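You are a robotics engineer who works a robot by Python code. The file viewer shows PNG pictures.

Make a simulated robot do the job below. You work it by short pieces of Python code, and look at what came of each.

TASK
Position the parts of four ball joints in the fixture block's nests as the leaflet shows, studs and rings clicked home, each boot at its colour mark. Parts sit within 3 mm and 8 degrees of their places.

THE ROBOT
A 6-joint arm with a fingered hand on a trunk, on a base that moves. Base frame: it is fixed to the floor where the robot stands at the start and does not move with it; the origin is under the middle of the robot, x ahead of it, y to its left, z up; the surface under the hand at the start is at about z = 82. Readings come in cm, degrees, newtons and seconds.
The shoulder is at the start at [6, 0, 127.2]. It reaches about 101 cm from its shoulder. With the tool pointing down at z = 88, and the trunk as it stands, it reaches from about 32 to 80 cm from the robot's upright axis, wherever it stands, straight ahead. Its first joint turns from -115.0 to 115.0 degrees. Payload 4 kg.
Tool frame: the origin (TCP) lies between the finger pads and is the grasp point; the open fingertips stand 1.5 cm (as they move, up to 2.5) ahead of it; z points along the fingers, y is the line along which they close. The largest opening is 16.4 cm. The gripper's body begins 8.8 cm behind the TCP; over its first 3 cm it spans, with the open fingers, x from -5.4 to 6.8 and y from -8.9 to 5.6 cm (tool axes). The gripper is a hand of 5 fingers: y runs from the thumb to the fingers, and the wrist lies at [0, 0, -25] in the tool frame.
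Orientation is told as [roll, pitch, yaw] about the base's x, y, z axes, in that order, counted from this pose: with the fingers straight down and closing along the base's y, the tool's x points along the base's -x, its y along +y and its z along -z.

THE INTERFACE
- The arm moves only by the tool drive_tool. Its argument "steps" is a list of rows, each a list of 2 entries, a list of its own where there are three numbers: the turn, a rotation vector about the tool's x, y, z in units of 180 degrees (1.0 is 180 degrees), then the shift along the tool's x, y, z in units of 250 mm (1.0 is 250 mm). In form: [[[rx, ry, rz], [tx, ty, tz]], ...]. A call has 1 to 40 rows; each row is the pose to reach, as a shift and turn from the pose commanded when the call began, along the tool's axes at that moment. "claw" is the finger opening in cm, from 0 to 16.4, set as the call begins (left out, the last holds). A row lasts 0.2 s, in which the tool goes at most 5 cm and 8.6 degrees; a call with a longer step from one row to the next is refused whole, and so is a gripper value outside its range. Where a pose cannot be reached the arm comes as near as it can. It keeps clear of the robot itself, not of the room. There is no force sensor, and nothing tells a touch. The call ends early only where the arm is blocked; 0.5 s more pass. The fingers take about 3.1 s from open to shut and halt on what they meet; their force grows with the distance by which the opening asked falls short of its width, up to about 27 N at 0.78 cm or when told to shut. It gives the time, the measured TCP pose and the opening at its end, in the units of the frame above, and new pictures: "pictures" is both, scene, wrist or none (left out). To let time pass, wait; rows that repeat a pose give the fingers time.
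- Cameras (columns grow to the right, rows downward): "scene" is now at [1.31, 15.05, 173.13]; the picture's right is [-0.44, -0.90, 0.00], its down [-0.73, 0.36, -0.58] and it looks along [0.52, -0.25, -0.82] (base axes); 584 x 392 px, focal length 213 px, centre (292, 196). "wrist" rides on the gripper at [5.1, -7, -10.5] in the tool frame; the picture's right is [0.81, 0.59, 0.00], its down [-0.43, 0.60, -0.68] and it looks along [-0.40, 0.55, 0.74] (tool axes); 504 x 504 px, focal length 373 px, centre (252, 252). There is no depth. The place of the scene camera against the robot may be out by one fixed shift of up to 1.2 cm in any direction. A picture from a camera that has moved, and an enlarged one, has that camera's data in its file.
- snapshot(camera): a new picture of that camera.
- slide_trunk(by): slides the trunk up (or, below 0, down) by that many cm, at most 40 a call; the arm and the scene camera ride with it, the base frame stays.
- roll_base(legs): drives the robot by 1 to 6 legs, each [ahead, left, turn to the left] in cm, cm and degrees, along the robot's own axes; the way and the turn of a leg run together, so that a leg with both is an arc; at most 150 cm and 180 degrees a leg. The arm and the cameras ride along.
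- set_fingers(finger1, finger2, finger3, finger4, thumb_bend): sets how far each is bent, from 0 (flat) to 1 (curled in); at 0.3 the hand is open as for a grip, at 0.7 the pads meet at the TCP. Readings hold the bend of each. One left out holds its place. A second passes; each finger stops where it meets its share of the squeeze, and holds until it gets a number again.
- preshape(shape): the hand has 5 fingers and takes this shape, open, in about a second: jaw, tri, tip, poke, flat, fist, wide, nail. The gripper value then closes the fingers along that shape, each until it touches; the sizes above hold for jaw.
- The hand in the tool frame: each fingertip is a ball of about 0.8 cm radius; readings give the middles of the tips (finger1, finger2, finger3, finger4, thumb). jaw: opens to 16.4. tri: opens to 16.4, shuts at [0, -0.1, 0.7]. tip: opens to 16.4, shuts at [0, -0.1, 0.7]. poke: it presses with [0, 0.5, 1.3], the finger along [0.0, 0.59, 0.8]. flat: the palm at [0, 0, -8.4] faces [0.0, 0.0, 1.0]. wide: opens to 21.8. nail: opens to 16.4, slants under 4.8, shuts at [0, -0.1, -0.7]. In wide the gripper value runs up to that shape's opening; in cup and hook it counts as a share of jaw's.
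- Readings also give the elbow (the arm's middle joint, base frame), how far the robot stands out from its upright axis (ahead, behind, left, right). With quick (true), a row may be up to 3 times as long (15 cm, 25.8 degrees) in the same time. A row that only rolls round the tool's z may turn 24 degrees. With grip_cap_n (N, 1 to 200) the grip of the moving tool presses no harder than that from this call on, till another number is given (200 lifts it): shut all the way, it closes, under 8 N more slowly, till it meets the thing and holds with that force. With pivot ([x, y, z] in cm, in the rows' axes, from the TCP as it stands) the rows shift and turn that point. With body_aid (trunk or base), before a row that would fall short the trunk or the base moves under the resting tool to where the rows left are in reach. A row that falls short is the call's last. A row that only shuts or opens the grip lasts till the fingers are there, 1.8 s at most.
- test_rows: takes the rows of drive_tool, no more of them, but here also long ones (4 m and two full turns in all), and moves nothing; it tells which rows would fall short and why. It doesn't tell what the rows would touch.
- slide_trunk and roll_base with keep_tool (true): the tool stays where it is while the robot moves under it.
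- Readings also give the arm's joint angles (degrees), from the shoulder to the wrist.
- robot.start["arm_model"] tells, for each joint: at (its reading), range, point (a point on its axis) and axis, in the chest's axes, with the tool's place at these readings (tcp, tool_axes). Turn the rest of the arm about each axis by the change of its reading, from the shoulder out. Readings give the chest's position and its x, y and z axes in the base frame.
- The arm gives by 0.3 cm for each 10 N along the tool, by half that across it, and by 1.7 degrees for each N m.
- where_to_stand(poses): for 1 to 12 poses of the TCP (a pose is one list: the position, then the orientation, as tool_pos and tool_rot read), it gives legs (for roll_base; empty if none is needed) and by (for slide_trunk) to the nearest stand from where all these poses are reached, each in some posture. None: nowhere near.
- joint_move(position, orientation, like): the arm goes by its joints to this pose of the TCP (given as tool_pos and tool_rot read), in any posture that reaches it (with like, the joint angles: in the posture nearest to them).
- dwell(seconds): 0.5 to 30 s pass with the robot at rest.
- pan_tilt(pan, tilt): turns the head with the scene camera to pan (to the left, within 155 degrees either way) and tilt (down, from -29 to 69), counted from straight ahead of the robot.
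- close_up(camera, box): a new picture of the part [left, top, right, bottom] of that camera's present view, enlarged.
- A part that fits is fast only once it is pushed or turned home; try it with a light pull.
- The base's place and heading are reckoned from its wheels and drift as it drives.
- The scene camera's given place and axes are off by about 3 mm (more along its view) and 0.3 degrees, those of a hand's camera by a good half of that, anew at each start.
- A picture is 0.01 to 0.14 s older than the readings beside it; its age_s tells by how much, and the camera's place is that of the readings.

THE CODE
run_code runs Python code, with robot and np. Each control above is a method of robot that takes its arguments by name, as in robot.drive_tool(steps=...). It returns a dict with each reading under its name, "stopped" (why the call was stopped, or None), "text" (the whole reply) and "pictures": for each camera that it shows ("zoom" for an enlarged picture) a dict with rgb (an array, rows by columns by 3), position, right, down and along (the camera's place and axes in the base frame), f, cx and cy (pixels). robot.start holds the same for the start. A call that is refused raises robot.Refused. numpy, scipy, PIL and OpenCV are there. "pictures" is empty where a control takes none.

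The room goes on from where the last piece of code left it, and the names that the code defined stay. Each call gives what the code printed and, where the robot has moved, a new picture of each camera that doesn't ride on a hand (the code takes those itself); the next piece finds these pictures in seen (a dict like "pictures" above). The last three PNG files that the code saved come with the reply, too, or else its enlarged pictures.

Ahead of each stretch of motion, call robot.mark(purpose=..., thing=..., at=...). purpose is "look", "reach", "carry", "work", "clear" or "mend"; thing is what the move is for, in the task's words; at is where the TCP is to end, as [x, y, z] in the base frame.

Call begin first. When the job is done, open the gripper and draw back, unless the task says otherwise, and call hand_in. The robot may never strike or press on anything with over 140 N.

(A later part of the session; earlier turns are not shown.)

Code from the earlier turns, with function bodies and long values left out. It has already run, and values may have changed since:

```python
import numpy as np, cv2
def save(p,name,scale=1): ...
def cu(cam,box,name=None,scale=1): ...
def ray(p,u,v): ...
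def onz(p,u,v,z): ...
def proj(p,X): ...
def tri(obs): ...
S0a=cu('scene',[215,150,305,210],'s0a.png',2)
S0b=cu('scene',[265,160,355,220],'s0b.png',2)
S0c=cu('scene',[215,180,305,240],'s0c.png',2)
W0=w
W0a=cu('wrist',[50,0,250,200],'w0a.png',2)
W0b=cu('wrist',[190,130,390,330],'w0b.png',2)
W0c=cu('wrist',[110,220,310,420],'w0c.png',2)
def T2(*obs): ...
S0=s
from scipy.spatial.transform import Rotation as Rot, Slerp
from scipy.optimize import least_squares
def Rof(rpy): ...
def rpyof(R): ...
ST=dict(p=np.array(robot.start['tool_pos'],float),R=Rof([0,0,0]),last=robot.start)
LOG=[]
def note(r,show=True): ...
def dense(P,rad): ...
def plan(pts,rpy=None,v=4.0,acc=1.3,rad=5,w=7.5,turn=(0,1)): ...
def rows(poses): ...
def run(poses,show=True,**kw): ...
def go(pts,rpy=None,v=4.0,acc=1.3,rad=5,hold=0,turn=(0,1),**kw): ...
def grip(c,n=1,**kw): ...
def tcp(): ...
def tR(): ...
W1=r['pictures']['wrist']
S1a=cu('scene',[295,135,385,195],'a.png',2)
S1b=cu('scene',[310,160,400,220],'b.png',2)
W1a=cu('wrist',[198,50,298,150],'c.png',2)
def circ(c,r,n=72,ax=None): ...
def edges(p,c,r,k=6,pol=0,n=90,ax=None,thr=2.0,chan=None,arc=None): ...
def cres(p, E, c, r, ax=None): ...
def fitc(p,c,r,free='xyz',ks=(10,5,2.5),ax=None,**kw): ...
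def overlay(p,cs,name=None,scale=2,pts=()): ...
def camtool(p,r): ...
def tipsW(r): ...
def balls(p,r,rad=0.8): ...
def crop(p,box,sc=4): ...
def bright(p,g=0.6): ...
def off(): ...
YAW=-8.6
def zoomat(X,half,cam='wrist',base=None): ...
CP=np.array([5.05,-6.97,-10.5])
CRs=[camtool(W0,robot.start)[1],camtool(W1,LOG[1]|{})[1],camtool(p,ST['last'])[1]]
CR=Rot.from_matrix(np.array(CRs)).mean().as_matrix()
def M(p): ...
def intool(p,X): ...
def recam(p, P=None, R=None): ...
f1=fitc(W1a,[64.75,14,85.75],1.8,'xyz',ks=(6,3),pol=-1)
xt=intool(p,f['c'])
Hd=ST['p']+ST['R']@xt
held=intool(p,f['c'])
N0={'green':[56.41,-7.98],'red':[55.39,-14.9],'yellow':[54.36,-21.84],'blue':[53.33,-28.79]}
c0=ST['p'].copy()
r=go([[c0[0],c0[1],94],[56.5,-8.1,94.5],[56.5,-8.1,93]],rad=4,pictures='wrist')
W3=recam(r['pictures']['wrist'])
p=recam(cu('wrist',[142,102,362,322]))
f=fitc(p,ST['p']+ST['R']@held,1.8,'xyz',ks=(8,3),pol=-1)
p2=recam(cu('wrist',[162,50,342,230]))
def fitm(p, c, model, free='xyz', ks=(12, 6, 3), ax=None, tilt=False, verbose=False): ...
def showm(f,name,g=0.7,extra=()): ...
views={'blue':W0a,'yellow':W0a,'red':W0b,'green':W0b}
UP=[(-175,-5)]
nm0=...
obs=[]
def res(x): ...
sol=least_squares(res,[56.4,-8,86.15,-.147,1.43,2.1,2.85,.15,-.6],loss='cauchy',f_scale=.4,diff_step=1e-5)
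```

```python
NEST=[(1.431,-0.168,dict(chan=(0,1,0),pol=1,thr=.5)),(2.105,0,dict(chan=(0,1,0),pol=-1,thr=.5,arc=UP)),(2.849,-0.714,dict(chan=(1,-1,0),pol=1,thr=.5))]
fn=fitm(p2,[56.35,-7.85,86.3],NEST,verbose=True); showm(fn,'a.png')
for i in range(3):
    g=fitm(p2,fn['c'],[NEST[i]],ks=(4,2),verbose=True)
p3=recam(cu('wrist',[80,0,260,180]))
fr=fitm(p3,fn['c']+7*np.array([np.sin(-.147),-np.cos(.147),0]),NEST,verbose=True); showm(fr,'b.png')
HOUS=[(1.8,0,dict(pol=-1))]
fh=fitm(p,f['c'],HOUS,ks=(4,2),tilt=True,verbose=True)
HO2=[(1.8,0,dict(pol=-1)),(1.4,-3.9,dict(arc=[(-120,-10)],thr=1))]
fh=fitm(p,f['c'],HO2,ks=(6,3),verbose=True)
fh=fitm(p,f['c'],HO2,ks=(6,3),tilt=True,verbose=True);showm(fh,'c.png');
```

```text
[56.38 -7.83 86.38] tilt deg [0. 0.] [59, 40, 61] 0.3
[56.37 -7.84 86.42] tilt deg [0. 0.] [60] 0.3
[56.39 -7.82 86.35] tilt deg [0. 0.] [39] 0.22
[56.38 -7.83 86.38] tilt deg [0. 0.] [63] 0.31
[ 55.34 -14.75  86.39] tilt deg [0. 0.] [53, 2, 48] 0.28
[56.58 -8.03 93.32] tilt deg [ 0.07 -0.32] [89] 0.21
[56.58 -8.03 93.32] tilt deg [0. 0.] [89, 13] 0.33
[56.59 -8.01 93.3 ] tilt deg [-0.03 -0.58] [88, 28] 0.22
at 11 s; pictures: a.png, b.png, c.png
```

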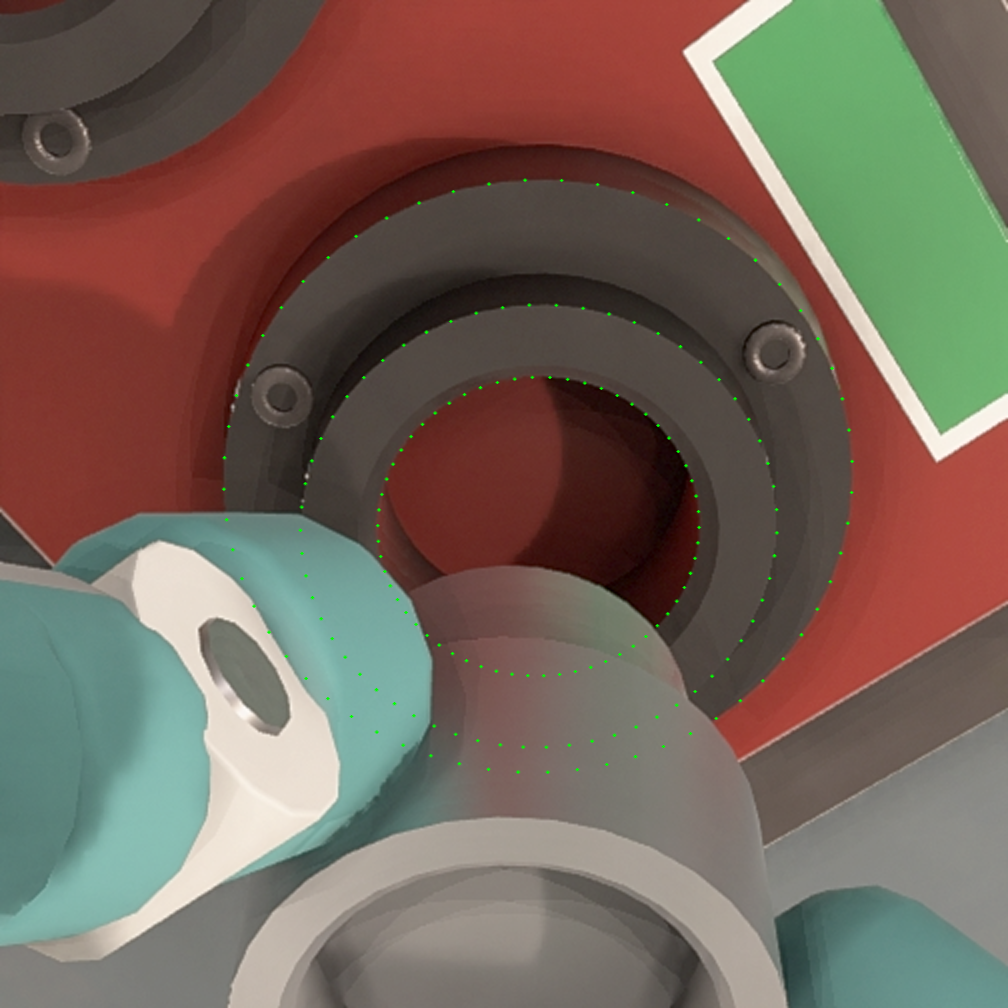

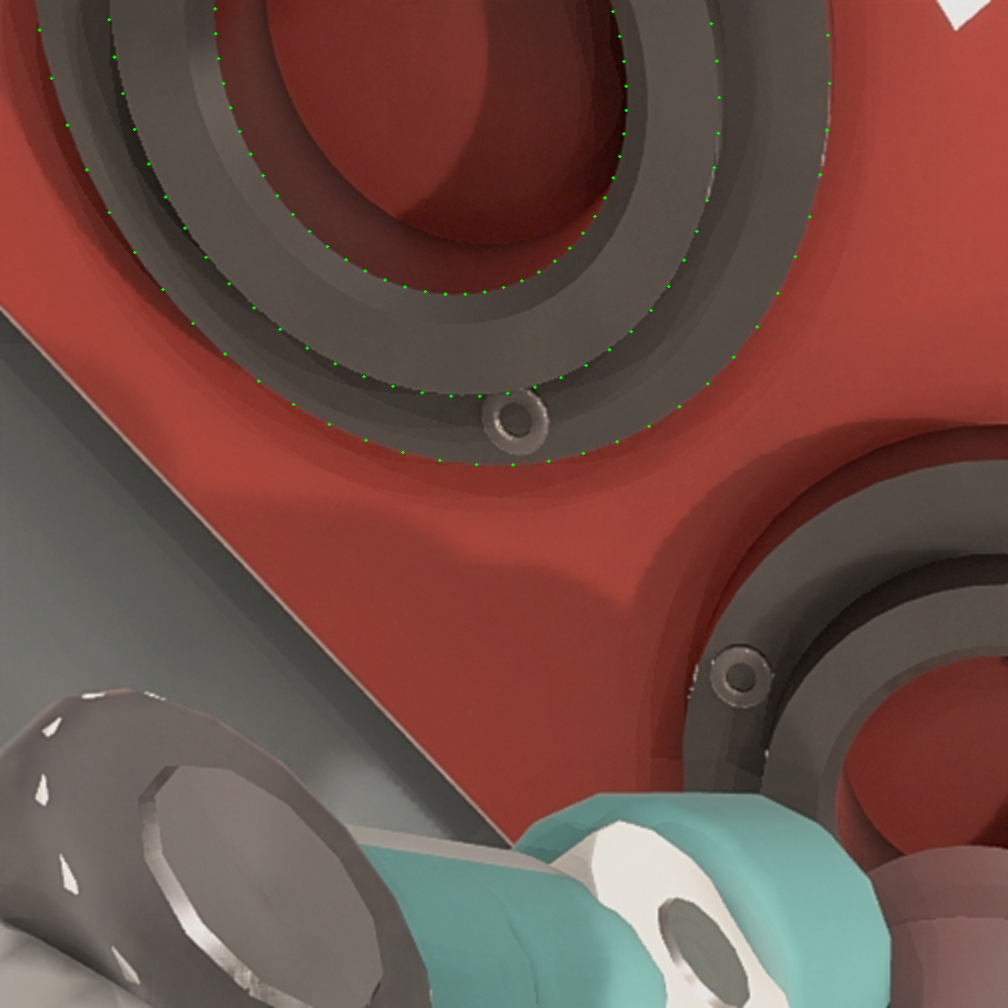

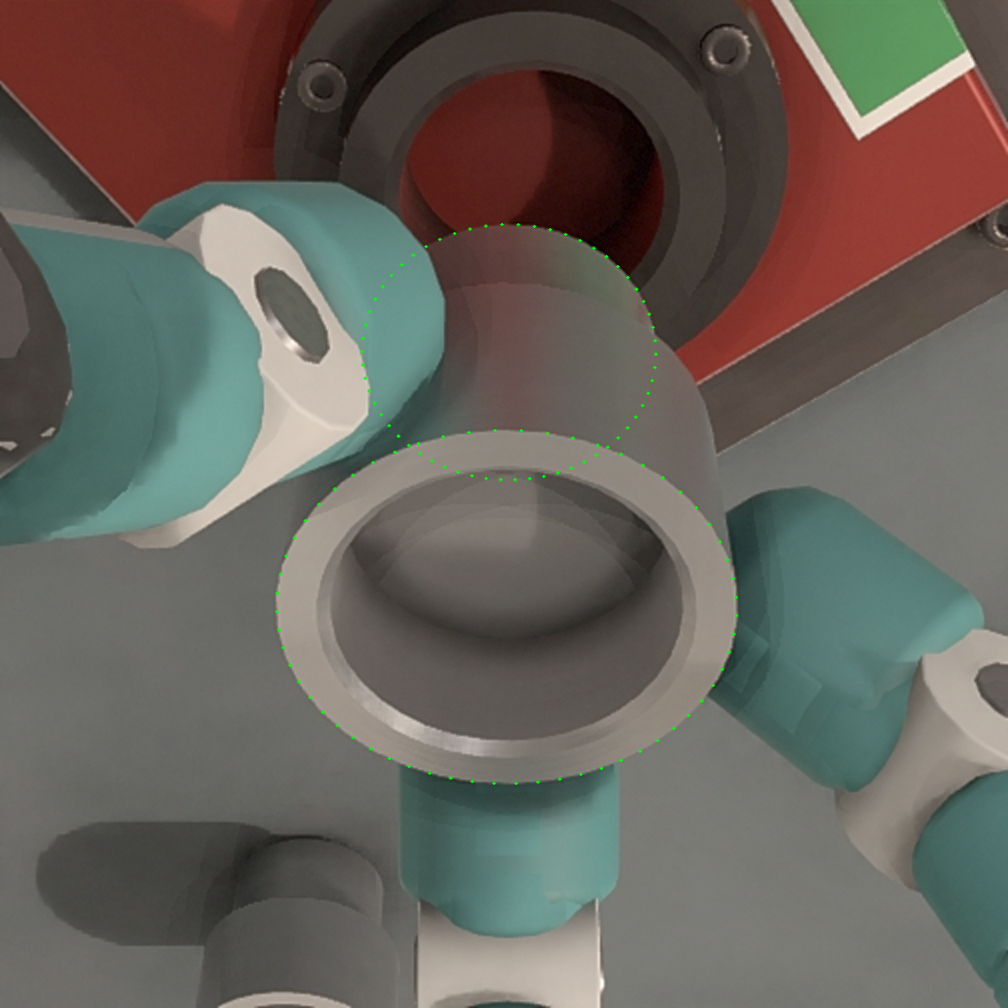

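```python
for dz in (-1.4,-1.5,-1.6,-1.7,-1.8,-1.9,-2.0):
    E,_=edges(p3,fr['c']+[0,0,dz],1.431,4,pol=-1,arc=[(60,140)],thr=.3,n=180)
    print(dz,len(E),np.median(cres(p3,E,fr['c']+[0,0,dz],1.431)) if len(E) else None)
bot=fh['c']-fh['ax']*3.9
tg=ST['p']+(fn['c']+[0,0,0.4]-bot)
r=go([tg],v=2,acc=.8)
p=recam(cu('wrist',[132,80,372,320]))
fh2=fitm(p,ST['p']+ST['R']@held,HO2,ks=(6,3),tilt=True,verbose=True)
fn2=fitm(p,fn['c'],NEST[1:],ks=(8,4,2),verbose=True)
fn2b=fitm(p,fn['c'],NEST[1:],free='xy',ks=(8,4,2),verbose=True)
print('bottom',fh2['c']-fh2['ax']*3.9)
showm(fn2,'a.png',extra=[(fh2['c']-fh2['ax']*3.9,1.4)]);
```

```text
-1.4 39 3.4999999998475904
-1.5 39 1.7533256101791466
-1.6 39 -0.24647815458155045
-1.7 39 -1.9999999999990723
-1.8 39 -3.496262470882278
-1.9 36 0.12665381772401754
-2.0 35 -0.24645741076410024
t 11.9 stop None pos [56.15, -8.0, 90.4] err [-0.13 -0.05  0.01] rot [-0.2, 0.1, -8.5] w 3.04 chest [0.24, -0.06, 127.07]
   bend [0.17, 0.63, 0.63, 0.2, 0.62] tips [[10.01, -3.28, 0.0], [1.26, 1.78, 0.57], [-1.27, 1.81, 0.61], [-9.51, -3.11, 0.26], [0.02, -2.31, 0.6]] j [9.1, 45.4, 0.0, 106.0, -0.2, 28.5, -90.4]
[56.38 -7.89 90.68] tilt deg [ 0.18 -0.73] [88, 28] 0.22
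[56.37 -7.94 86.41] tilt deg [0. 0.] [33, 49] 0.31
[56.38 -7.93 86.38] tilt deg [0. 0.] [35, 48] 0.33
bottom [56.37 -7.84 86.78]
at 12 s; pictures: scene, a.png
```

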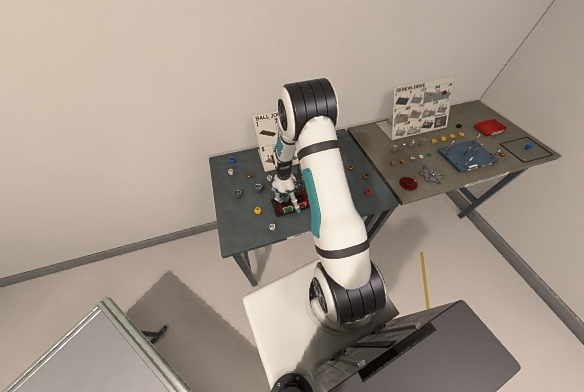

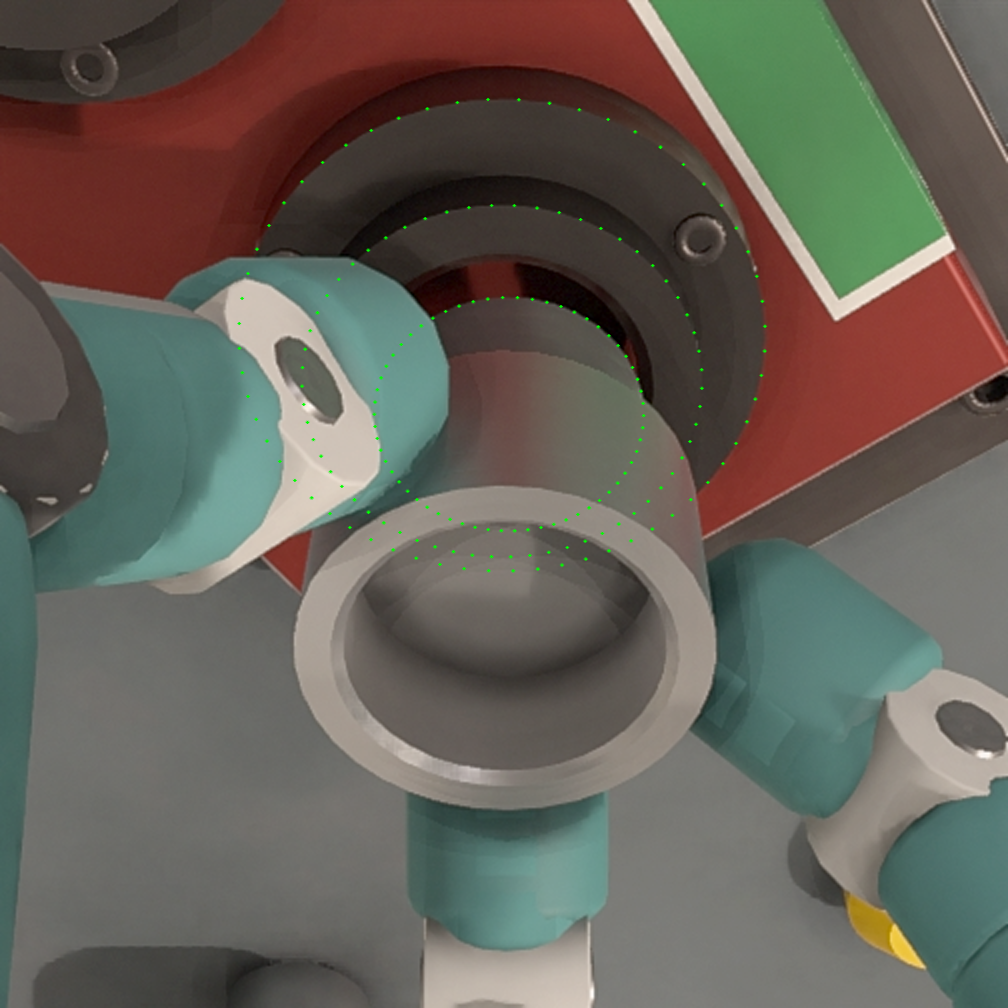

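```python
tg=ST['p']+np.array([0,-0.07,-2.0])
r=go([tg],v=.7,acc=.5)
p=recam(cu('wrist',[132,80,372,320]))
fh2=fitm(p,ST['p']+ST['R']@held,HOUS,ks=(6,3),tilt=True,verbose=True)
fn2=fitm(p,fn['c'],NEST[1:],ks=(8,4,2),verbose=True)
print('top above nest',fh2['c']-fn2['c'],intool(p,fh2['c']))
showm(fn2,'a.png',extra=[(fh2['c'],1.8)]);
```

```text
t 13.2 stop None pos [56.18, -7.95, 88.5] err [-0.1   0.07  0.11] rot [-0.2, 0.0, -8.5] w 3.04 chest [0.24, -0.06, 127.07]
   bend [0.17, 0.63, 0.63, 0.2, 0.62] tips [[10.01, -3.28, 0.0], [1.26, 1.78, 0.57], [-1.27, 1.81, 0.61], [-9.51, -3.11, 0.26], [0.02, -2.31, 0.6]] j [9.1, 47.9, 0.0, 105.1, -0.2, 26.8, -90.4]
[56.37 -7.98 88.7 ] tilt deg [-0.06 -0.43] [89] 0.19
[56.4  -7.99 86.3 ] tilt deg [0. 0.] [26, 40] 0.36
top above nest [-0.03  0.01  2.4 ] [-0.08  0.06 -0.31]
at 13 s; pictures: scene, a.png
```

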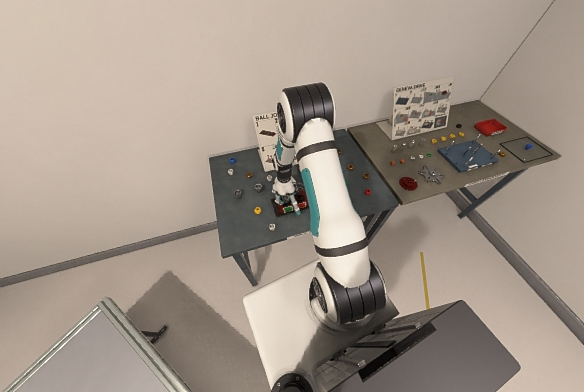

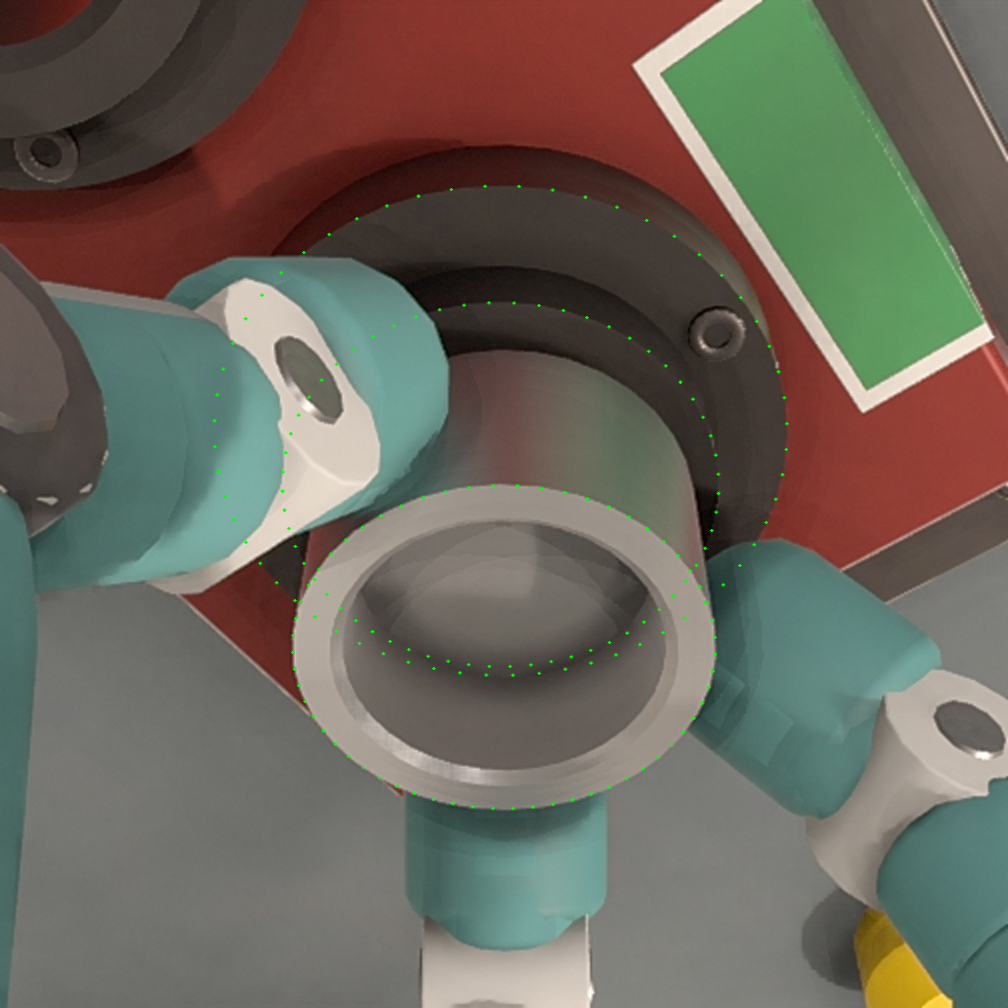

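```python
TZ=81.87
G={}
def fit0(p,uv,z,r,ks=(4,2),**o):
    f=fitc(p,onz(p,uv[0]/2,uv[1]/2,z),r,'xyr',ks=ks,**o); return f
for nm,pp,uv in (('Ha',W0a,(325,814)),('Hb',W0c,(545,385)),('Hc',W0c,(722,565))):
    f=fit0(pp,uv,85.85,1.8,pol=-1);print(nm,f['c'],round(f['r'],3),f['n']);G[nm]=f['c']
for nm,pp,uv in (('Sa',W0a,(116,447)),('Sb',W0c,(249,251)),('Sc',W0c,(329,668)),('Sd',W0b,(863,493))):
    f=fit0(pp,uv,83.85,1.35,pol=-1);print(nm,f['c'],round(f['r'],3),f['n']);G[nm]=f['c']
# scene camera correction
g0=np.array([56.381,-8.023,86.353]);rowd=np.array([np.sin(-.147),-np.cos(.147),0])
cor=[(S0b,(518,232),G['Ha']),(S0c,(560,88),G['Hb']),(S0c,(292,162),G['Hc']),(S0c,(290,320),np.array([64.74,14.0,85.8])),
 (S0b,(264,528),g0-[0,0,.17]),(S0b,(440,483),g0+7*rowd-[0,0,.17]),(S0b,(611,436),g0+14*rowd-[0,0,.17]),(S0b,(779,388),g0+21*rowd-[0,0,.17]),
 (S0b,(693,228),G['Sa']),(S0a,(708,356),G['Sb']),(S0a,(202,275),G['Sc']),(S0c,(741,601),G['Sd'])]
def scor(p,x):
    q=dict(p);Rr=Rot.from_rotvec(np.radians(x[3:6])).as_matrix();q['position']=np.array(p['position'])+x[:3]
    for k in('right','down','along'): q[k]=Rr@np.array(p[k])
    return q
def res(x): return np.r_[np.concatenate([proj(scor(p,x),X)[0]-np.array(uv)/2 for p,uv,X in cor]),x[:3]/1.0,x[3:]/0.3]
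sol=least_squares(res,np.zeros(6));SX=sol.x;print(SX,np.round(sol.fun[:-6],1))
sa=scor(S1a,SX);sb=scor(S1b,SX);s0a=scor(S0a,SX);s0c=scor(S0c,SX);s0b=scor(S0b,SX)
print('check Sa',onz(sa,308/2,552/2,83.85))
for nm,pp,uv,z in (('Rb',sa,(572,207),82.7),('Rc',sa,(721,413),82.7),('Rd',sa,(923,527),82.7),('Bgreen',sa,(649,607),83.9),('Bred',sb,(760,402),83.9)):
    G[nm]=onz(pp,uv[0]/2,uv[1]/2,z);print(nm,G[nm])
for nm,o in (('Ra',[(s0a,444,318),(W0c,285,473)]),('Byellow',[(s0c,550,381),(W0b,543,729)]),('Bblue',[(s0a,222,122),(W0c,104,701)]),('leaf',[(s0a,648,286),(W0c,130,303)]),('rackb',[(s0b,480,192),(W0a,187,822)]),('rackt',[(s0b,473,143),(W0a,143,891)]),('block',[(s0b,137,486),(W0b,281,570)]),('Sb',[(s0a,708,356),(W0c,249,251)]),('Sc',[(s0a,202,275),(W0c,329,668)])):
    X,e=T2(*o);print(nm,X,e)
    if nm[0] in 'RB': G[nm]=X
print('leaf br',onz(sa,497/2,270/2,TZ),'rack br',onz(sa,515/2,412/2,TZ))
```

```text
Ha [ 65.42 -23.8   85.85] 1.799 90
Hb [70.71  0.75 85.85] 1.8 90
Hc [71.83 11.45 85.85] 1.795 70
Sa [ 63.6  -31.38  83.85] 1.342 86
Sb [75.47 -7.51 83.85] 1.319 85
Sc [89.34 10.29 83.85] 1.339 86
Sd [47.51  2.91 83.85] 1.297 84
[ 0.92  0.02 -0.57 -0.05 -0.09 -0.13] [-0.1 -1.6  0.1 -0.8  0.5 -0.2 -1.9  1.6 -0.  -0.2 -0.5 -0.9 -0.5  0.1 -1.   2.   0.8  0.2  0.9  0.3  0.4  0.1  1.4 -0.6]
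check Sa [ 63.66 -31.37  83.85]
Rb [ 77.37 -53.93  82.7 ]
Rc [ 63.37 -52.5   82.7 ]
Rd [ 54.04 -56.39  82.7 ]
Bgreen [ 54.83 -42.51  83.9 ]
Bred [ 44.26 -49.99  83.9 ]
Ra [83.39  1.64 82.74] [0.04, 0.04]
Byellow [59.34  5.82 83.64] [0.02, 0.02]
Bblue [98.01  6.81 83.77] [0.0, 0.0]
leaf [81.73 -7.06 82.19] [0.02, 0.02]
rackb [ 70.61 -24.94  82.23] [0.0, 0.0]
rackt [ 71.17 -24.81  84.78] [0.07, 0.07]
block [61.28 -4.81 84.75] [0.04, 0.04]
Sb [75.57 -7.47 83.77] [0.02, 0.02]
Sc [89.43 10.32 83.74] [0.03, 0.03]
leaf br [ 76.03 -49.06  81.87] rack br [ 68.04 -44.88  81.87]
at 13 s; pictures: none, as the robot has not moved
```

```python
fwd=np.array([np.cos(-.147),np.sin(-.147),0]); up=np.array([0,0,1.])
s0=scor(S0,SX); BL=np.array([81.7,-7.06,82.0])
o,d=ray(s0,252.2,116.0); TL=o+d*((BL-o)@rowd)/(d@rowd); print('leaflet top left',TL, np.degrees(np.arctan2((TL-BL)@fwd,(TL-BL)[2])))
o,d=ray(sa,497/2,270/2); BR=o+d*((BL-o)@fwd)/(d@fwd); print('BR',BR,(BR-BL)@rowd)
for uv in ((133,414),(241,388),(349,363),(455,338)): print('stud hole',onz(sa,uv[0]/2,uv[1]/2,84.85))
for uv in ((487,292),(528,362)): print('rack corner',onz(sa,uv[0]/2,uv[1]/2,84.85))
print('rack left',onz(s0b,446/2,68/2,84.85),onz(s0b,473/2,143/2,84.85))
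for k,(uv,uv2) in enumerate((((133,414),(134,378)),((241,388),(245,352)),((349,363),(353,326)),((455,338),(461,301)))):
    B=onz(sa,uv[0]/2,uv[1]/2,84.85); o,d=ray(sa,uv2[0]/2,uv2[1]/2); t=((B-o)[:2]@d[:2])/(d[:2]@d[:2]); G[f'T{k}']=o+d*t; print('stud top',o+d*t)
def dbox(P,c,ax,h):
    q=np.abs((P-c)@np.array(ax).T)-np.array(h); return np.linalg.norm(np.maximum(q,0),axis=1)+np.minimum(q.max(1),0)
def dcyl(P,xy,r,z0,z1):
    q=np.c_[np.linalg.norm(P[:,:2]-np.array(xy)[:2],axis=1)-r,np.abs(P[:,2]-(z0+z1)/2)-(z1-z0)/2]; return np.linalg.norm(np.maximum(q,0),axis=1)+np.minimum(q.max(1),0)
NP={nm:g0+7*k*rowd for k,nm in enumerate(N0)}
STACK={nm:86.35 for nm in N0}; STACK['green']=88.8; STUDTOP={nm:None for nm in N0}
gone={'Hd'}
def obstacles():
    O={}
    lu=(TL-BL)/np.linalg.norm(TL-BL); ln=np.cross(rowd,lu)
    O['leaflet']=lambda P:dbox(P,(BL+TL)/2+rowd*21,[rowd,lu,ln],[21.3,np.linalg.norm(TL-BL)/2,.4])
    cb=(G['T0']+G['T3'])/2
    O['rack']=lambda P:dbox(P,np.r_[cb[:2],83.4],[rowd,fwd,up],[10.3,2.4,1.5])
    O['block']=lambda P:dbox(P,np.r_[(g0+10.5*rowd)[:2]-.2*fwd[:2],83.3],[rowd,fwd,up],[14.6,4.8,1.5])
    O['plate']=lambda P:dbox(P,np.r_[(g0+10.5*rowd)[:2]-.2*fwd[:2],82.3],[rowd,fwd,up],[17,5.6,.6])
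    for nm in NP:
        O['nest '+nm]=lambda P,nm=nm:np.minimum(dcyl(P,NP[nm],2.85,82,86.35),dcyl(P,NP[nm],1.8,82,STACK[nm]))
        if STUDTOP[nm]: O['stud '+nm]=lambda P,nm=nm:dcyl(P,NP[nm],.5,82,STUDTOP[nm])
    for k,X in G.items():
        if k in gone: continue
        O[k]=lambda P,X=X,k=k:dcyl(P,X,{'H':1.8,'S':1.35,'R':1.8,'B':1.75,'T':.5}[k[0]],81,X[2])
    return O
def handpts(opening,shape='tri'):
    pts=[]
    def fin(a,path,rad):
        e=np.array([np.cos(np.radians(a)),np.sin(np.radians(a)),0])
        for (r0,z0),(r1,z1) in zip(path[:-1],path[1:]):
            for t in np.linspace(0,1,5): pts.append(np.r_[e*(r0+t*(r1-r0))+[0,0,z0+t*(z1-z0)],rad])
    rt=opening/2+.8
    for a in (-90,54,126): fin(a,[(4.6,-10),(max(5.2,rt+2.2),-4.7),(rt+1.4,-1.3),(rt,.6)],1.0)
    for a in (-18,198):
        fin(a,[(4.6,-10),(11.9,-1.1)],1.0);fin(a,[(4.6,-10),(8.3,-5),(10.1,.25)],1.0)
    pts.append([0,0,-12,6]);pts.append([5.1,-7,-11.5,2.2]);pts.append([0,0,-20,6])
    return np.array(pts)
def clear(P,yaw,opening=5.5,skip=(),rp=(0,0)):
    H=handpts(opening); W=np.array(P)+H[:,:3]@Rof([*rp,yaw]).T
    return sorted([(round(float((f(W)-H[:,3]).min()),1),k) for k,f in obstacles().items() if k not in skip])[:2]
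for k in ('Hc','Hb','Ha'):
    print(k,[(y,clear([*G[k][:2],85.5],y,skip=[k])[0]) for y in range(20,-201,-15)])
```

```text
leaflet top left [ 98.59  -9.56 107.02] 34.309659000821235
BR [ 75.54 -48.63  82.47] 42.023911826393935
stud hole [ 73.06 -28.01  84.85]
stud hole [ 72.34 -32.96  84.85]
stud hole [ 71.57 -37.96  84.85]
stud hole [ 70.82 -42.96  84.85]
rack corner [ 72.62 -45.78  84.85]
rack corner [ 68.16 -45.05  84.85]
rack left [ 75.6  -25.78  84.85] [ 71.2  -24.8   84.85]
stud top [ 73.1  -27.95  87.06]
stud top [ 72.35 -32.95  87.06]
stud top [ 71.62 -37.89  87.09]
stud top [ 70.86 -42.9   87.09]
Hc [(20, (2.2, 'Byellow')), (5, (1.5, 'Byellow')), (-10, (2.5, 'Byellow')), (-25, (3.1, 'Ra')), (-40, (4.0, 'Hb')), (-55, (1.4, 'Hb')), (-70, (-1.2, 'Hb')), (-85, (-1.4, 'Hb')), (-100, (1.2, 'Hb')), (-115, (3.4, 'Byellow')), (-130, (1.7, 'Byellow')), (-145, (1.7, 'Byellow')), (-160, (3.3, 'Hb')), (-175, (3.9, 'Hb')), (-190, (4.3, 'Hb'))]
Hb [(20, (0.4, 'block')), (5, (0.5, 'block')), (-10, (1.7, 'plate')), (-25, (1.1, 'Sb')), (-40, (0.4, 'Sb')), (-55, (0.7, 'Sb')), (-70, (2.7, 'Sb')), (-85, (2.5, 'Hc')), (-100, (-0.2, 'Hc')), (-115, (-1.6, 'Hc')), (-130, (-0.2, 'block')), (-145, (1.4, 'block')), (-160, (2.4, 'plate')), (-175, (1.2, 'Byellow')), (-190, (0.8, 'Byellow'))]
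Ha [(20, (-0.5, 'block')), (5, (-0.8, 'nest blue')), (-10, (-0.7, 'rack')), (-25, (-2.1, 'nest yellow')), (-40, (-1.3, 'nest yellow')), (-55, (-0.8, 'nest red')), (-70, (-0.8, 'nest red')), (-85, (0.5, 'block')), (-100, (1.3, 'Sa')), (-115, (0.0, 'block')), (-130, (-0.8, 'nest blue')), (-145, (-0.8, 'nest blue')), (-160, (-1.4, 'nest yellow')), (-175, (-2.1, 'nest yellow')), (-190, (-0.5, 'block'))]
at 13 s; pictures: none, as the robot has not moved
```

```python
def release(opening,n=3,up_=None,thing=''):
    robot.mark(purpose='clear',thing=thing,at=list(map(float,ST['p'])))
    return grip(opening,n=1,show=False)
def travel(tg,yaw,zt,pre=0,v=4.0,rad=4,**kw):
    a=ST['p'];tg=np.array(tg,float)
    pts=[[a[0],a[1],max(zt,a[2]+.01)],[tg[0],tg[1],max(zt,tg[2]+.01)],tg]
    L=abs(pts[0][2]-a[2])+np.linalg.norm(tg[:2]-a[:2])+abs(pts[1][2]-tg[2])
    t0=min(0.35,abs(pts[0][2]-a[2])*.6/L);t1=1-min(0.35,abs(pts[1][2]-tg[2])*.6/L)
    ps=plan(pts,[0,0,yaw],v=v,acc=1.0,rad=rad,turn=(t0,t1))
    ps=[(ST['p'],ST['R'])]*pre+ps
    return ps
def chk(ps,opening,skip=()):
    H=handpts(opening); O=obstacles(); best=(99,'')
    for i,(P,R) in enumerate(ps):
        W=P+H[:,:3]@R.T
        for k,f in O.items():
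            if k in skip: continue
            best=min(best,(round(float((f(W)-H[:,3]).min()),2),k+f' row {i}/{len(ps)}'))
    t=robot.test_rows(steps=rows(ps))['text'].split('\n')[0]
    print('clearance',best,'|',t); return best[0],t
GC=np.array([-0.05,0.08,0])   # where a held part's axis lies in the tool frame
def over(X,yaw,z): 
    q=np.array(X,float)-Rof([0,0,yaw])@GC; q[2]=z; return q
BOX=[132,92,372,332]
release(5.5,thing='first housing'); print(ST['last']['t'],ST['last']['width'])
tg=over(G['Hc']+[.1,.05,0],YAW,85.45)
robot.mark(purpose='reach',thing='second housing',at=list(map(float,tg)))
ps=travel(tg,YAW,93)
c,t=chk(ps,5.5,skip=['nest green','Hc'])
if c>0.5 and 'every' in t:
    r=run(ps)
    p=recam(cu('wrist',BOX)); f=fitm(p,G['Hc'],HOUS,ks=(25,12,6,3),verbose=True); print(intool(p,f['c'])); showm(f,'a.png')
```

```text
14.9 5.45
clearance (1.46, 'nest red row 0/12') | every row is in reach
t 17.7 stop None pos [71.58, 11.45, 85.52] err [-0.29  0.02  0.07] rot [-0.3, 0.1, -8.5] w 5.41 chest [0.39, 0.19, 127.12]
   bend [0.0, 0.57, 0.57, 0.0, 0.57] tips [[11.07, -3.58, -0.94], [2.15, 2.97, 0.72], [-2.1, 2.91, 0.68], [-11.3, -3.67, -1.12], [0.08, -3.58, 0.63]] j [-9.9, 69.6, 0.0, 64.2, -0.1, 46.2, -71.4]
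[72.11 11.59 85.79] tilt deg [0. 0.] [90] 0.19
[-0.21  0.19 -0.34]
at 18 s; pictures: scene, a.png
```

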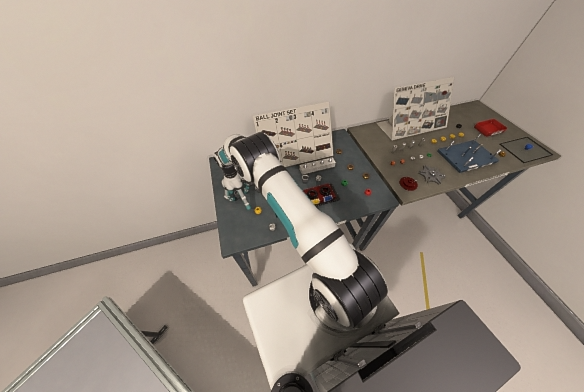

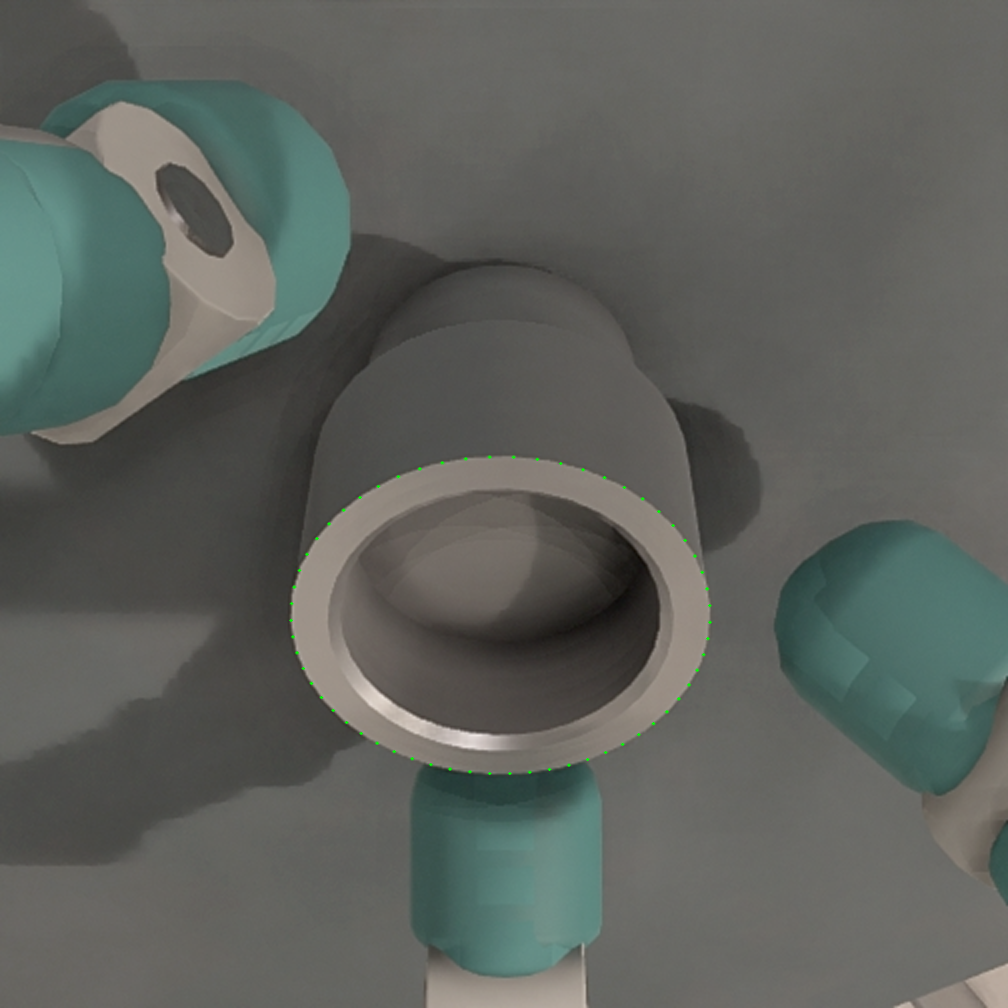

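```python
def yawnow(): return rpyof(ST['R'])[2]
def close_on(X,cap=15,claw=0,hold=4,z=None):
    tg=over(X,yawnow(),ST['p'][2] if z is None else z)
    return go([tg],hold=hold,claw=claw,grip_cap_n=cap,show=False)
def heldfit(model,guess,ks=(12,6,3),tilt=True,box=BOX):
    p=recam(cu('wrist',box)); f=fitm(p,ST['p']+ST['R']@np.array(guess),model,ks=ks,tilt=tilt,verbose=True)
    f['t']=intool(p,f['c']); print('held in tool',f['t'],'width',ST['last']['width']); return f
def carry_housing(key,nest,yaw=YAW):
    global fh,fn,p
    close_on(f['c']); gone.add(key)
    fh=heldfit(HOUS,[*GC[:2],-.35])
    assert np.linalg.norm(fh['t'][:2])<.4 and np.linalg.norm(fh['ax'][:2])<.05
    tg=NP[nest]+[0,0,4.0+0.8]-Rof([0,0,yaw])@fh['t']
    robot.mark(purpose='carry',thing=f'housing to the {nest} nest',at=list(map(float,tg-[0,0,2.4])))
    ps=travel(tg,yaw,95,rad=3)
    c,t=chk(ps,3.6); assert c>0.3 and 'every' in t
    run(ps)
    fh=heldfit(HO2,fh['t'],ks=(6,3),box=[132,70,372,310]); p=fh['p']
    fn=fitm(p,NP[nest],NEST[1:],ks=(16,8,4,2),verbose=True)
    fh['bot']=fh['c']-fh['ax']*3.9
    print('nest - bottom',fn['c']-fh['bot'])
    showm(fn,'a.png',extra=[(fh['bot'],1.4),(fh['c'],1.8)])
carry_housing('Hc','red')
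```

```text
[72.07 11.64 85.76] tilt deg [ 0.03 -0.05] [88] 0.16
held in tool [ 0.    0.12 -0.31] width 2.95
clearance (2.73, 'nest green row 13/14') | every row is in reach
t 23.2 stop None pos [55.14, -15.2, 90.96] err [-0.2  -0.13  0.12] rot [-0.2, 0.1, -8.5] w 2.97 chest [0.25, 0.12, 127.11]
   bend [0.27, 0.62, 0.63, 0.27, 0.63] tips [[8.94, -2.9, 0.53], [1.33, 1.93, 0.74], [-1.31, 1.82, 0.6], [-8.88, -2.87, 0.52], [0.02, -2.21, 0.67]] j [17.2, 45.2, 0.0, 105.1, -0.1, 29.6, -98.5]
[ 55.3  -14.91  91.14] tilt deg [-1.61 -0.24] [89, 27] 0.22
held in tool [ 0.06  0.15 -0.3 ] width 2.97
[ 55.47 -14.84  86.31] tilt deg [0. 0.] [36, 50] 0.29
nest - bottom [ 0.06  0.06 -0.93]
at 23 s; pictures: scene, a.png
```

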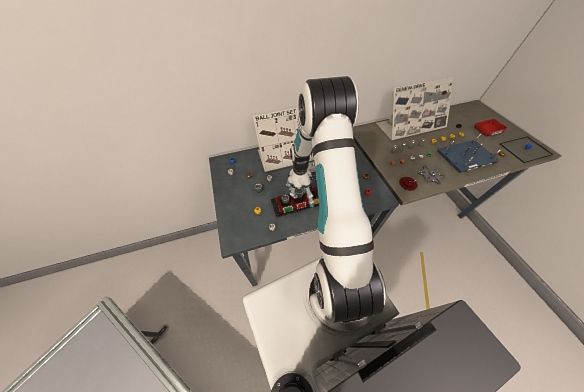

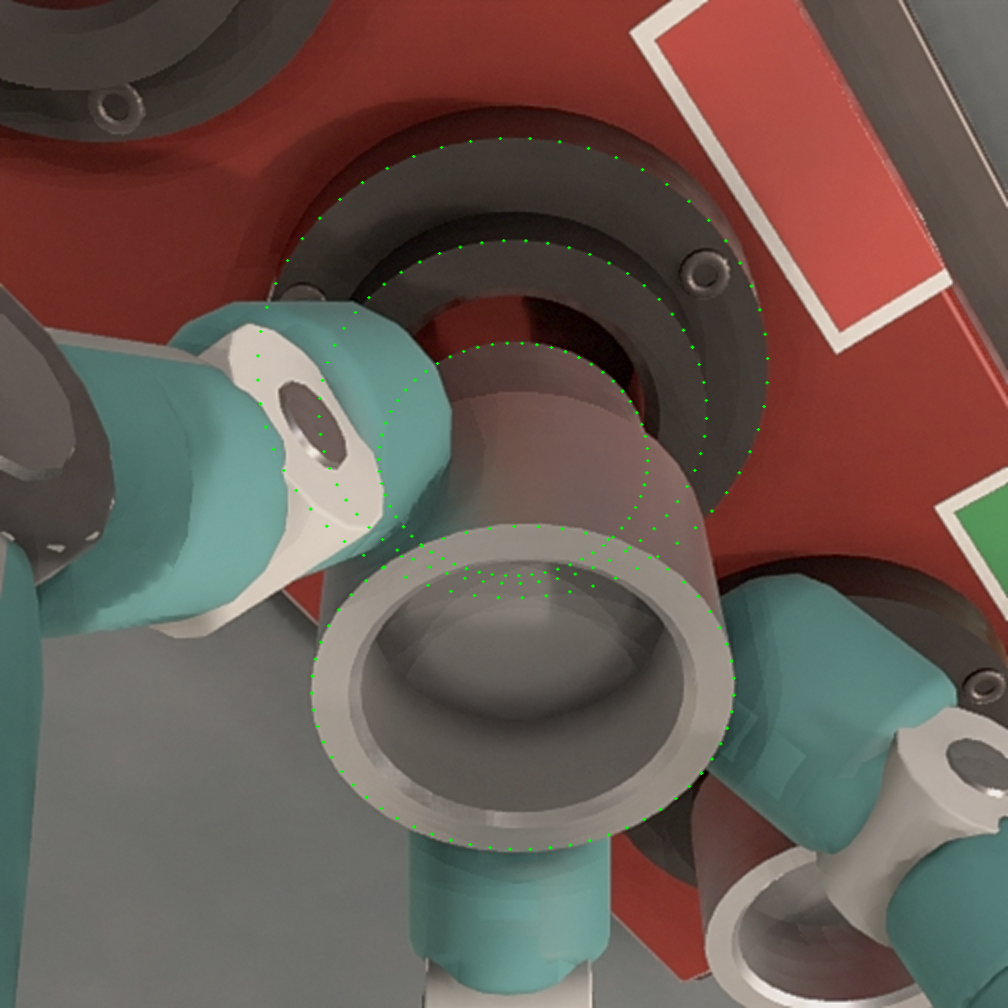

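```python
def insert(fh,ref,target,gap_first=0.25,depth=1.6,step=.6,level=True,show=True):
    # bring the held part's point ref over target (axis upright), then straight down by depth
    a=fh['ax']; rv=np.cross(a,[0,0,1.]) if level and np.linalg.norm(a[:2])>np.radians(.7) else np.zeros(3)
    Rr=Rot.from_rotvec(rv).as_matrix(); R1=Rr@ST['R']; arm=Rr@(ST['p']-ref)
    ps=[(np.array(target)+[0,0,gap_first]+arm,R1)]
    n=int(np.ceil((gap_first+depth)/step))
    for z in np.linspace(gap_first,-depth,n+1)[1:]: ps.append((np.array(target)+[0,0,z]+arm,R1))
    return run(ps,show=show)
def check_housing(nest):
    global fh2,fn2
    fh2=heldfit(HOUS,fh['t'],ks=(8,3))
    fn2=fitm(fh2['p'],fn['c'],NEST[1:],ks=(10,5,2),verbose=True)
    d=fh2['c']-fn2['c']; print('top above nest',d); showm(fn2,'a.png',extra=[(fh2['c'],1.8)]); STACK[nest]=88.8
    return abs(d[2]-2.4)<.12 and np.linalg.norm(d[:2])<.15
insert(fh,fh['bot'],fn['c'],gap_first=.4,depth=1.68)
ok=check_housing('red');print(ok)
def reach(key,yaw,z,opening,zt,model,thing,skip=(),bias=(.15,.08,0),pre=0,**kw):
    global f
    tg=over(G[key]+bias,yaw,z)
    robot.mark(purpose='reach',thing=thing,at=list(map(float,tg)))
    ps=travel(tg,yaw,zt,pre=pre)
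    c,t=chk(ps,opening,skip=[key]+list(skip)); assert c>0.3 and 'every' in t
    run(ps,**kw)
    p=recam(cu('wrist',BOX)); f=fitm(p,G[key]+bias,model,ks=(25,12,6,3),verbose=True); print('in tool',intool(p,f['c'])); showm(f,'b.png')
if ok:
    release(5.5,thing='second housing')
    reach('Hb',YAW,85.45,5.5,93.5,HOUS,'third housing',skip=['nest red'])
```

```text
t 24.7 stop None pos [55.32, -14.98, 88.47] err [-0.18  0.02  0.24] rot [-0.5, 1.4, -8.5] w 2.99 chest [0.22, 0.11, 127.11]
   bend [0.27, 0.62, 0.63, 0.27, 0.63] tips [[8.94, -2.9, 0.53], [1.33, 1.93, 0.74], [-1.31, 1.82, 0.6], [-8.88, -2.87, 0.52], [0.02, -2.21, 0.67]] j [16.7, 49.2, 0.0, 102.3, -1.4, 29.8, -96.9]
[ 55.45 -14.88  88.6 ] tilt deg [0.13 0.09] [89] 0.19
held in tool [ 0.07  0.1  -0.37] width 2.99
[ 55.49 -14.91  86.2 ] tilt deg [0. 0.] [25, 51] 0.33
top above nest [-0.04  0.03  2.4 ]
True
clearance (1.28, 'nest yellow row 0/12') | every row is in reach
t 29.3 stop None pos [70.58, 0.86, 85.55] err [-0.22  0.1   0.1 ] rot [-0.1, 0.0, -8.6] w 5.52 chest [0.25, 0.16, 127.11]
   bend [0.0, 0.57, 0.57, 0.0, 0.57] tips [[11.31, -3.68, -1.11], [2.1, 2.87, 0.55], [-2.1, 2.82, 0.57], [-11.31, -3.68, -1.06], [0.01, -3.47, 0.78]] j [-0.7, 66.6, 0.0, 70.4, -0.1, 42.9, -80.5]
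[70.95  0.73 85.75] tilt deg [0. 0.] [90] 0.18
in tool [-0.16 -0.01 -0.3 ]
at 29 s; pictures: scene, a.png, b.png
```

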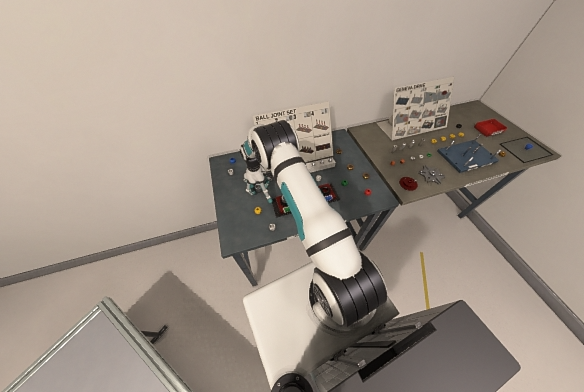

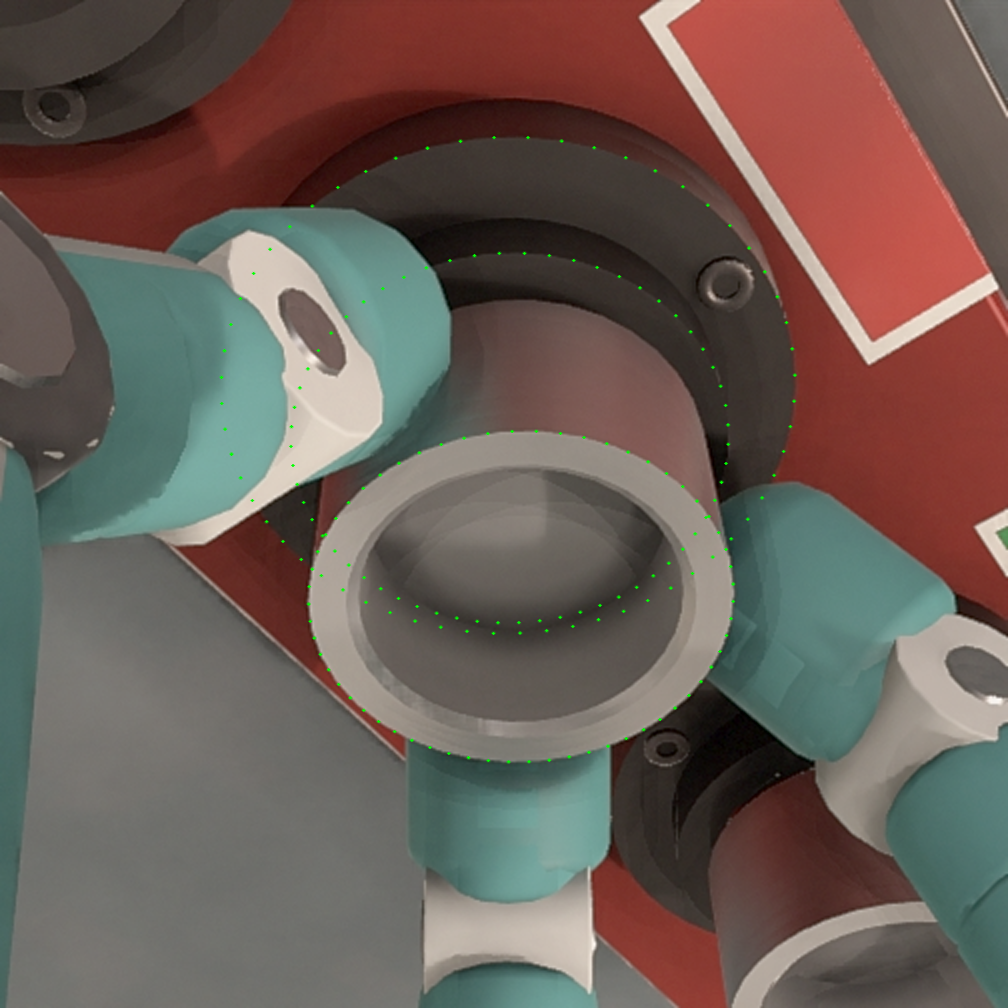

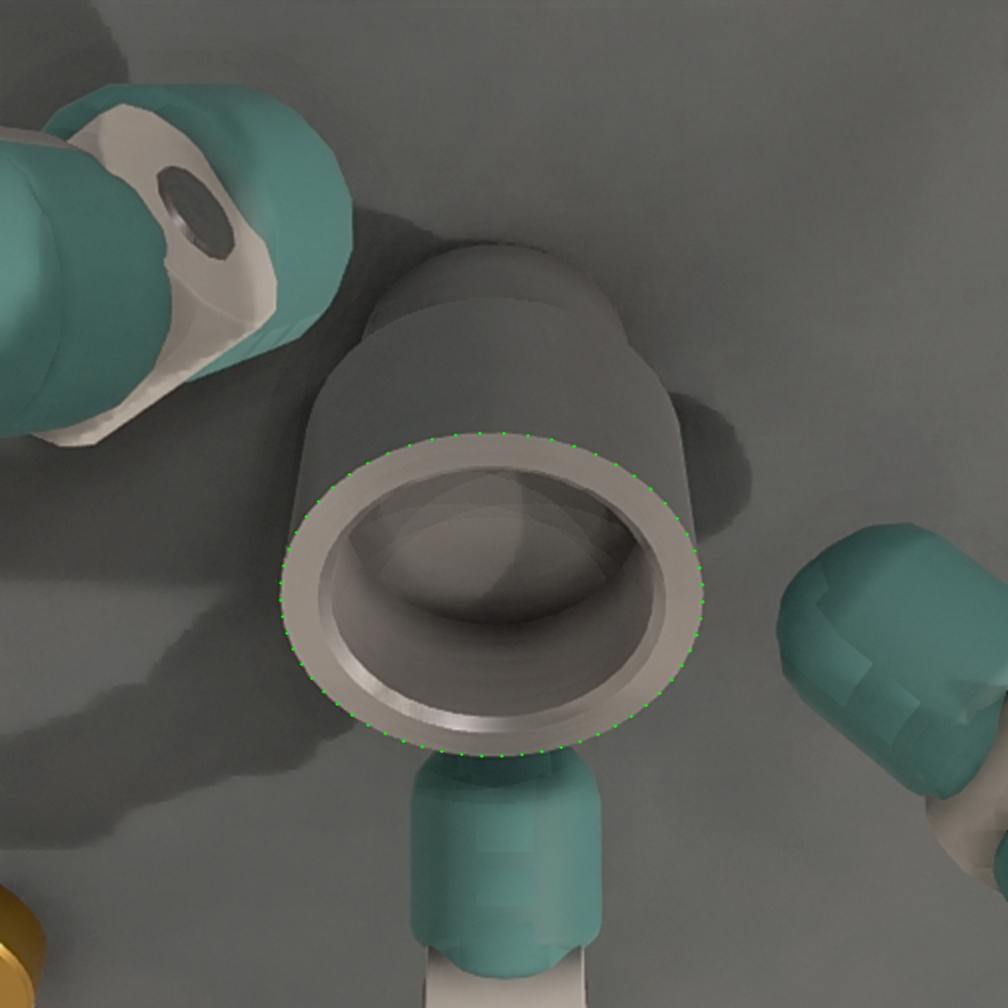

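```python
GC=np.array([0,0.08,0])
def carry_housing(key,nest,yaw=YAW):
    global fh,fn,p
    close_on(f['c'],claw=2.4); gone.add(key); print(ST['last']['bend'],ST['last']['fingertips'])
    fh=heldfit(HOUS,[*GC[:2],-.35])
    assert np.linalg.norm(fh['t'][:2])<.4 and np.linalg.norm(fh['ax'][:2])<.05
    tg=NP[nest]+[.1,0,4.0+0.8]-Rof([0,0,yaw])@fh['t']
    robot.mark(purpose='carry',thing=f'housing to the {nest} nest',at=list(map(float,tg-[0,0,2.4])))
    ps=travel(tg,yaw,95,rad=3)
    c,t=chk(ps,3.6); assert c>0.3 and 'every' in t
    run(ps)
    fh=heldfit(HO2,fh['t'],ks=(6,3),box=[132,70,372,310]); p=fh['p']
    fn=fitm(p,NP[nest],NEST[1:],ks=(16,8,4,2),verbose=True)
    fh['bot']=fh['c']-fh['ax']*3.9
    print('nest - bottom',fn['c']-fh['bot'])
    showm(fn,'a.png',extra=[(fh['bot'],1.4),(fh['c'],1.8)])
carry_housing('Hb','yellow')
```

```text
[0.24, 0.62, 0.63, 0.18, 0.62] [[9.37, -3.02, 0.4], [1.54, 1.98, 0.6], [-1.42, 1.9, 0.6], [-9.8, -3.17, 0.09], [-0.03, -2.21, 0.63]]
[70.99  0.89 85.79] tilt deg [0.75 0.76] [90] 0.19
held in tool [-0.01  0.24 -0.34] width 3.46
clearance (2.48, 'plate row 0/13') | every row is in reach
t 35.1 stop None pos [54.3, -22.05, 90.93] err [-0.09  0.06  0.12] rot [-0.1, 0.0, -8.6] w 3.53 chest [0.15, 0.06, 127.03]
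   bend [0.26, 0.63, 0.63, 0.18, 0.62] tips [[8.97, -2.91, 0.5], [1.47, 1.85, 0.38], [-1.3, 1.94, 0.44], [-9.8, -3.17, 0.09], [0.05, -2.25, 0.54]] j [24.5, 46.9, 0.0, 101.5, -0.1, 31.5, -105.8]
[ 54.4  -21.9   91.17] tilt deg [-0.52 -0.34] [86, 28] 0.26
held in tool [ 0.02  0.21 -0.36] width 3.53
[ 54.25 -21.92  86.29] tilt deg [0. 0.] [33, 60] 0.33
nest - bottom [-0.18 -0.04 -0.98]
at 35 s; pictures: scene, a.png
```

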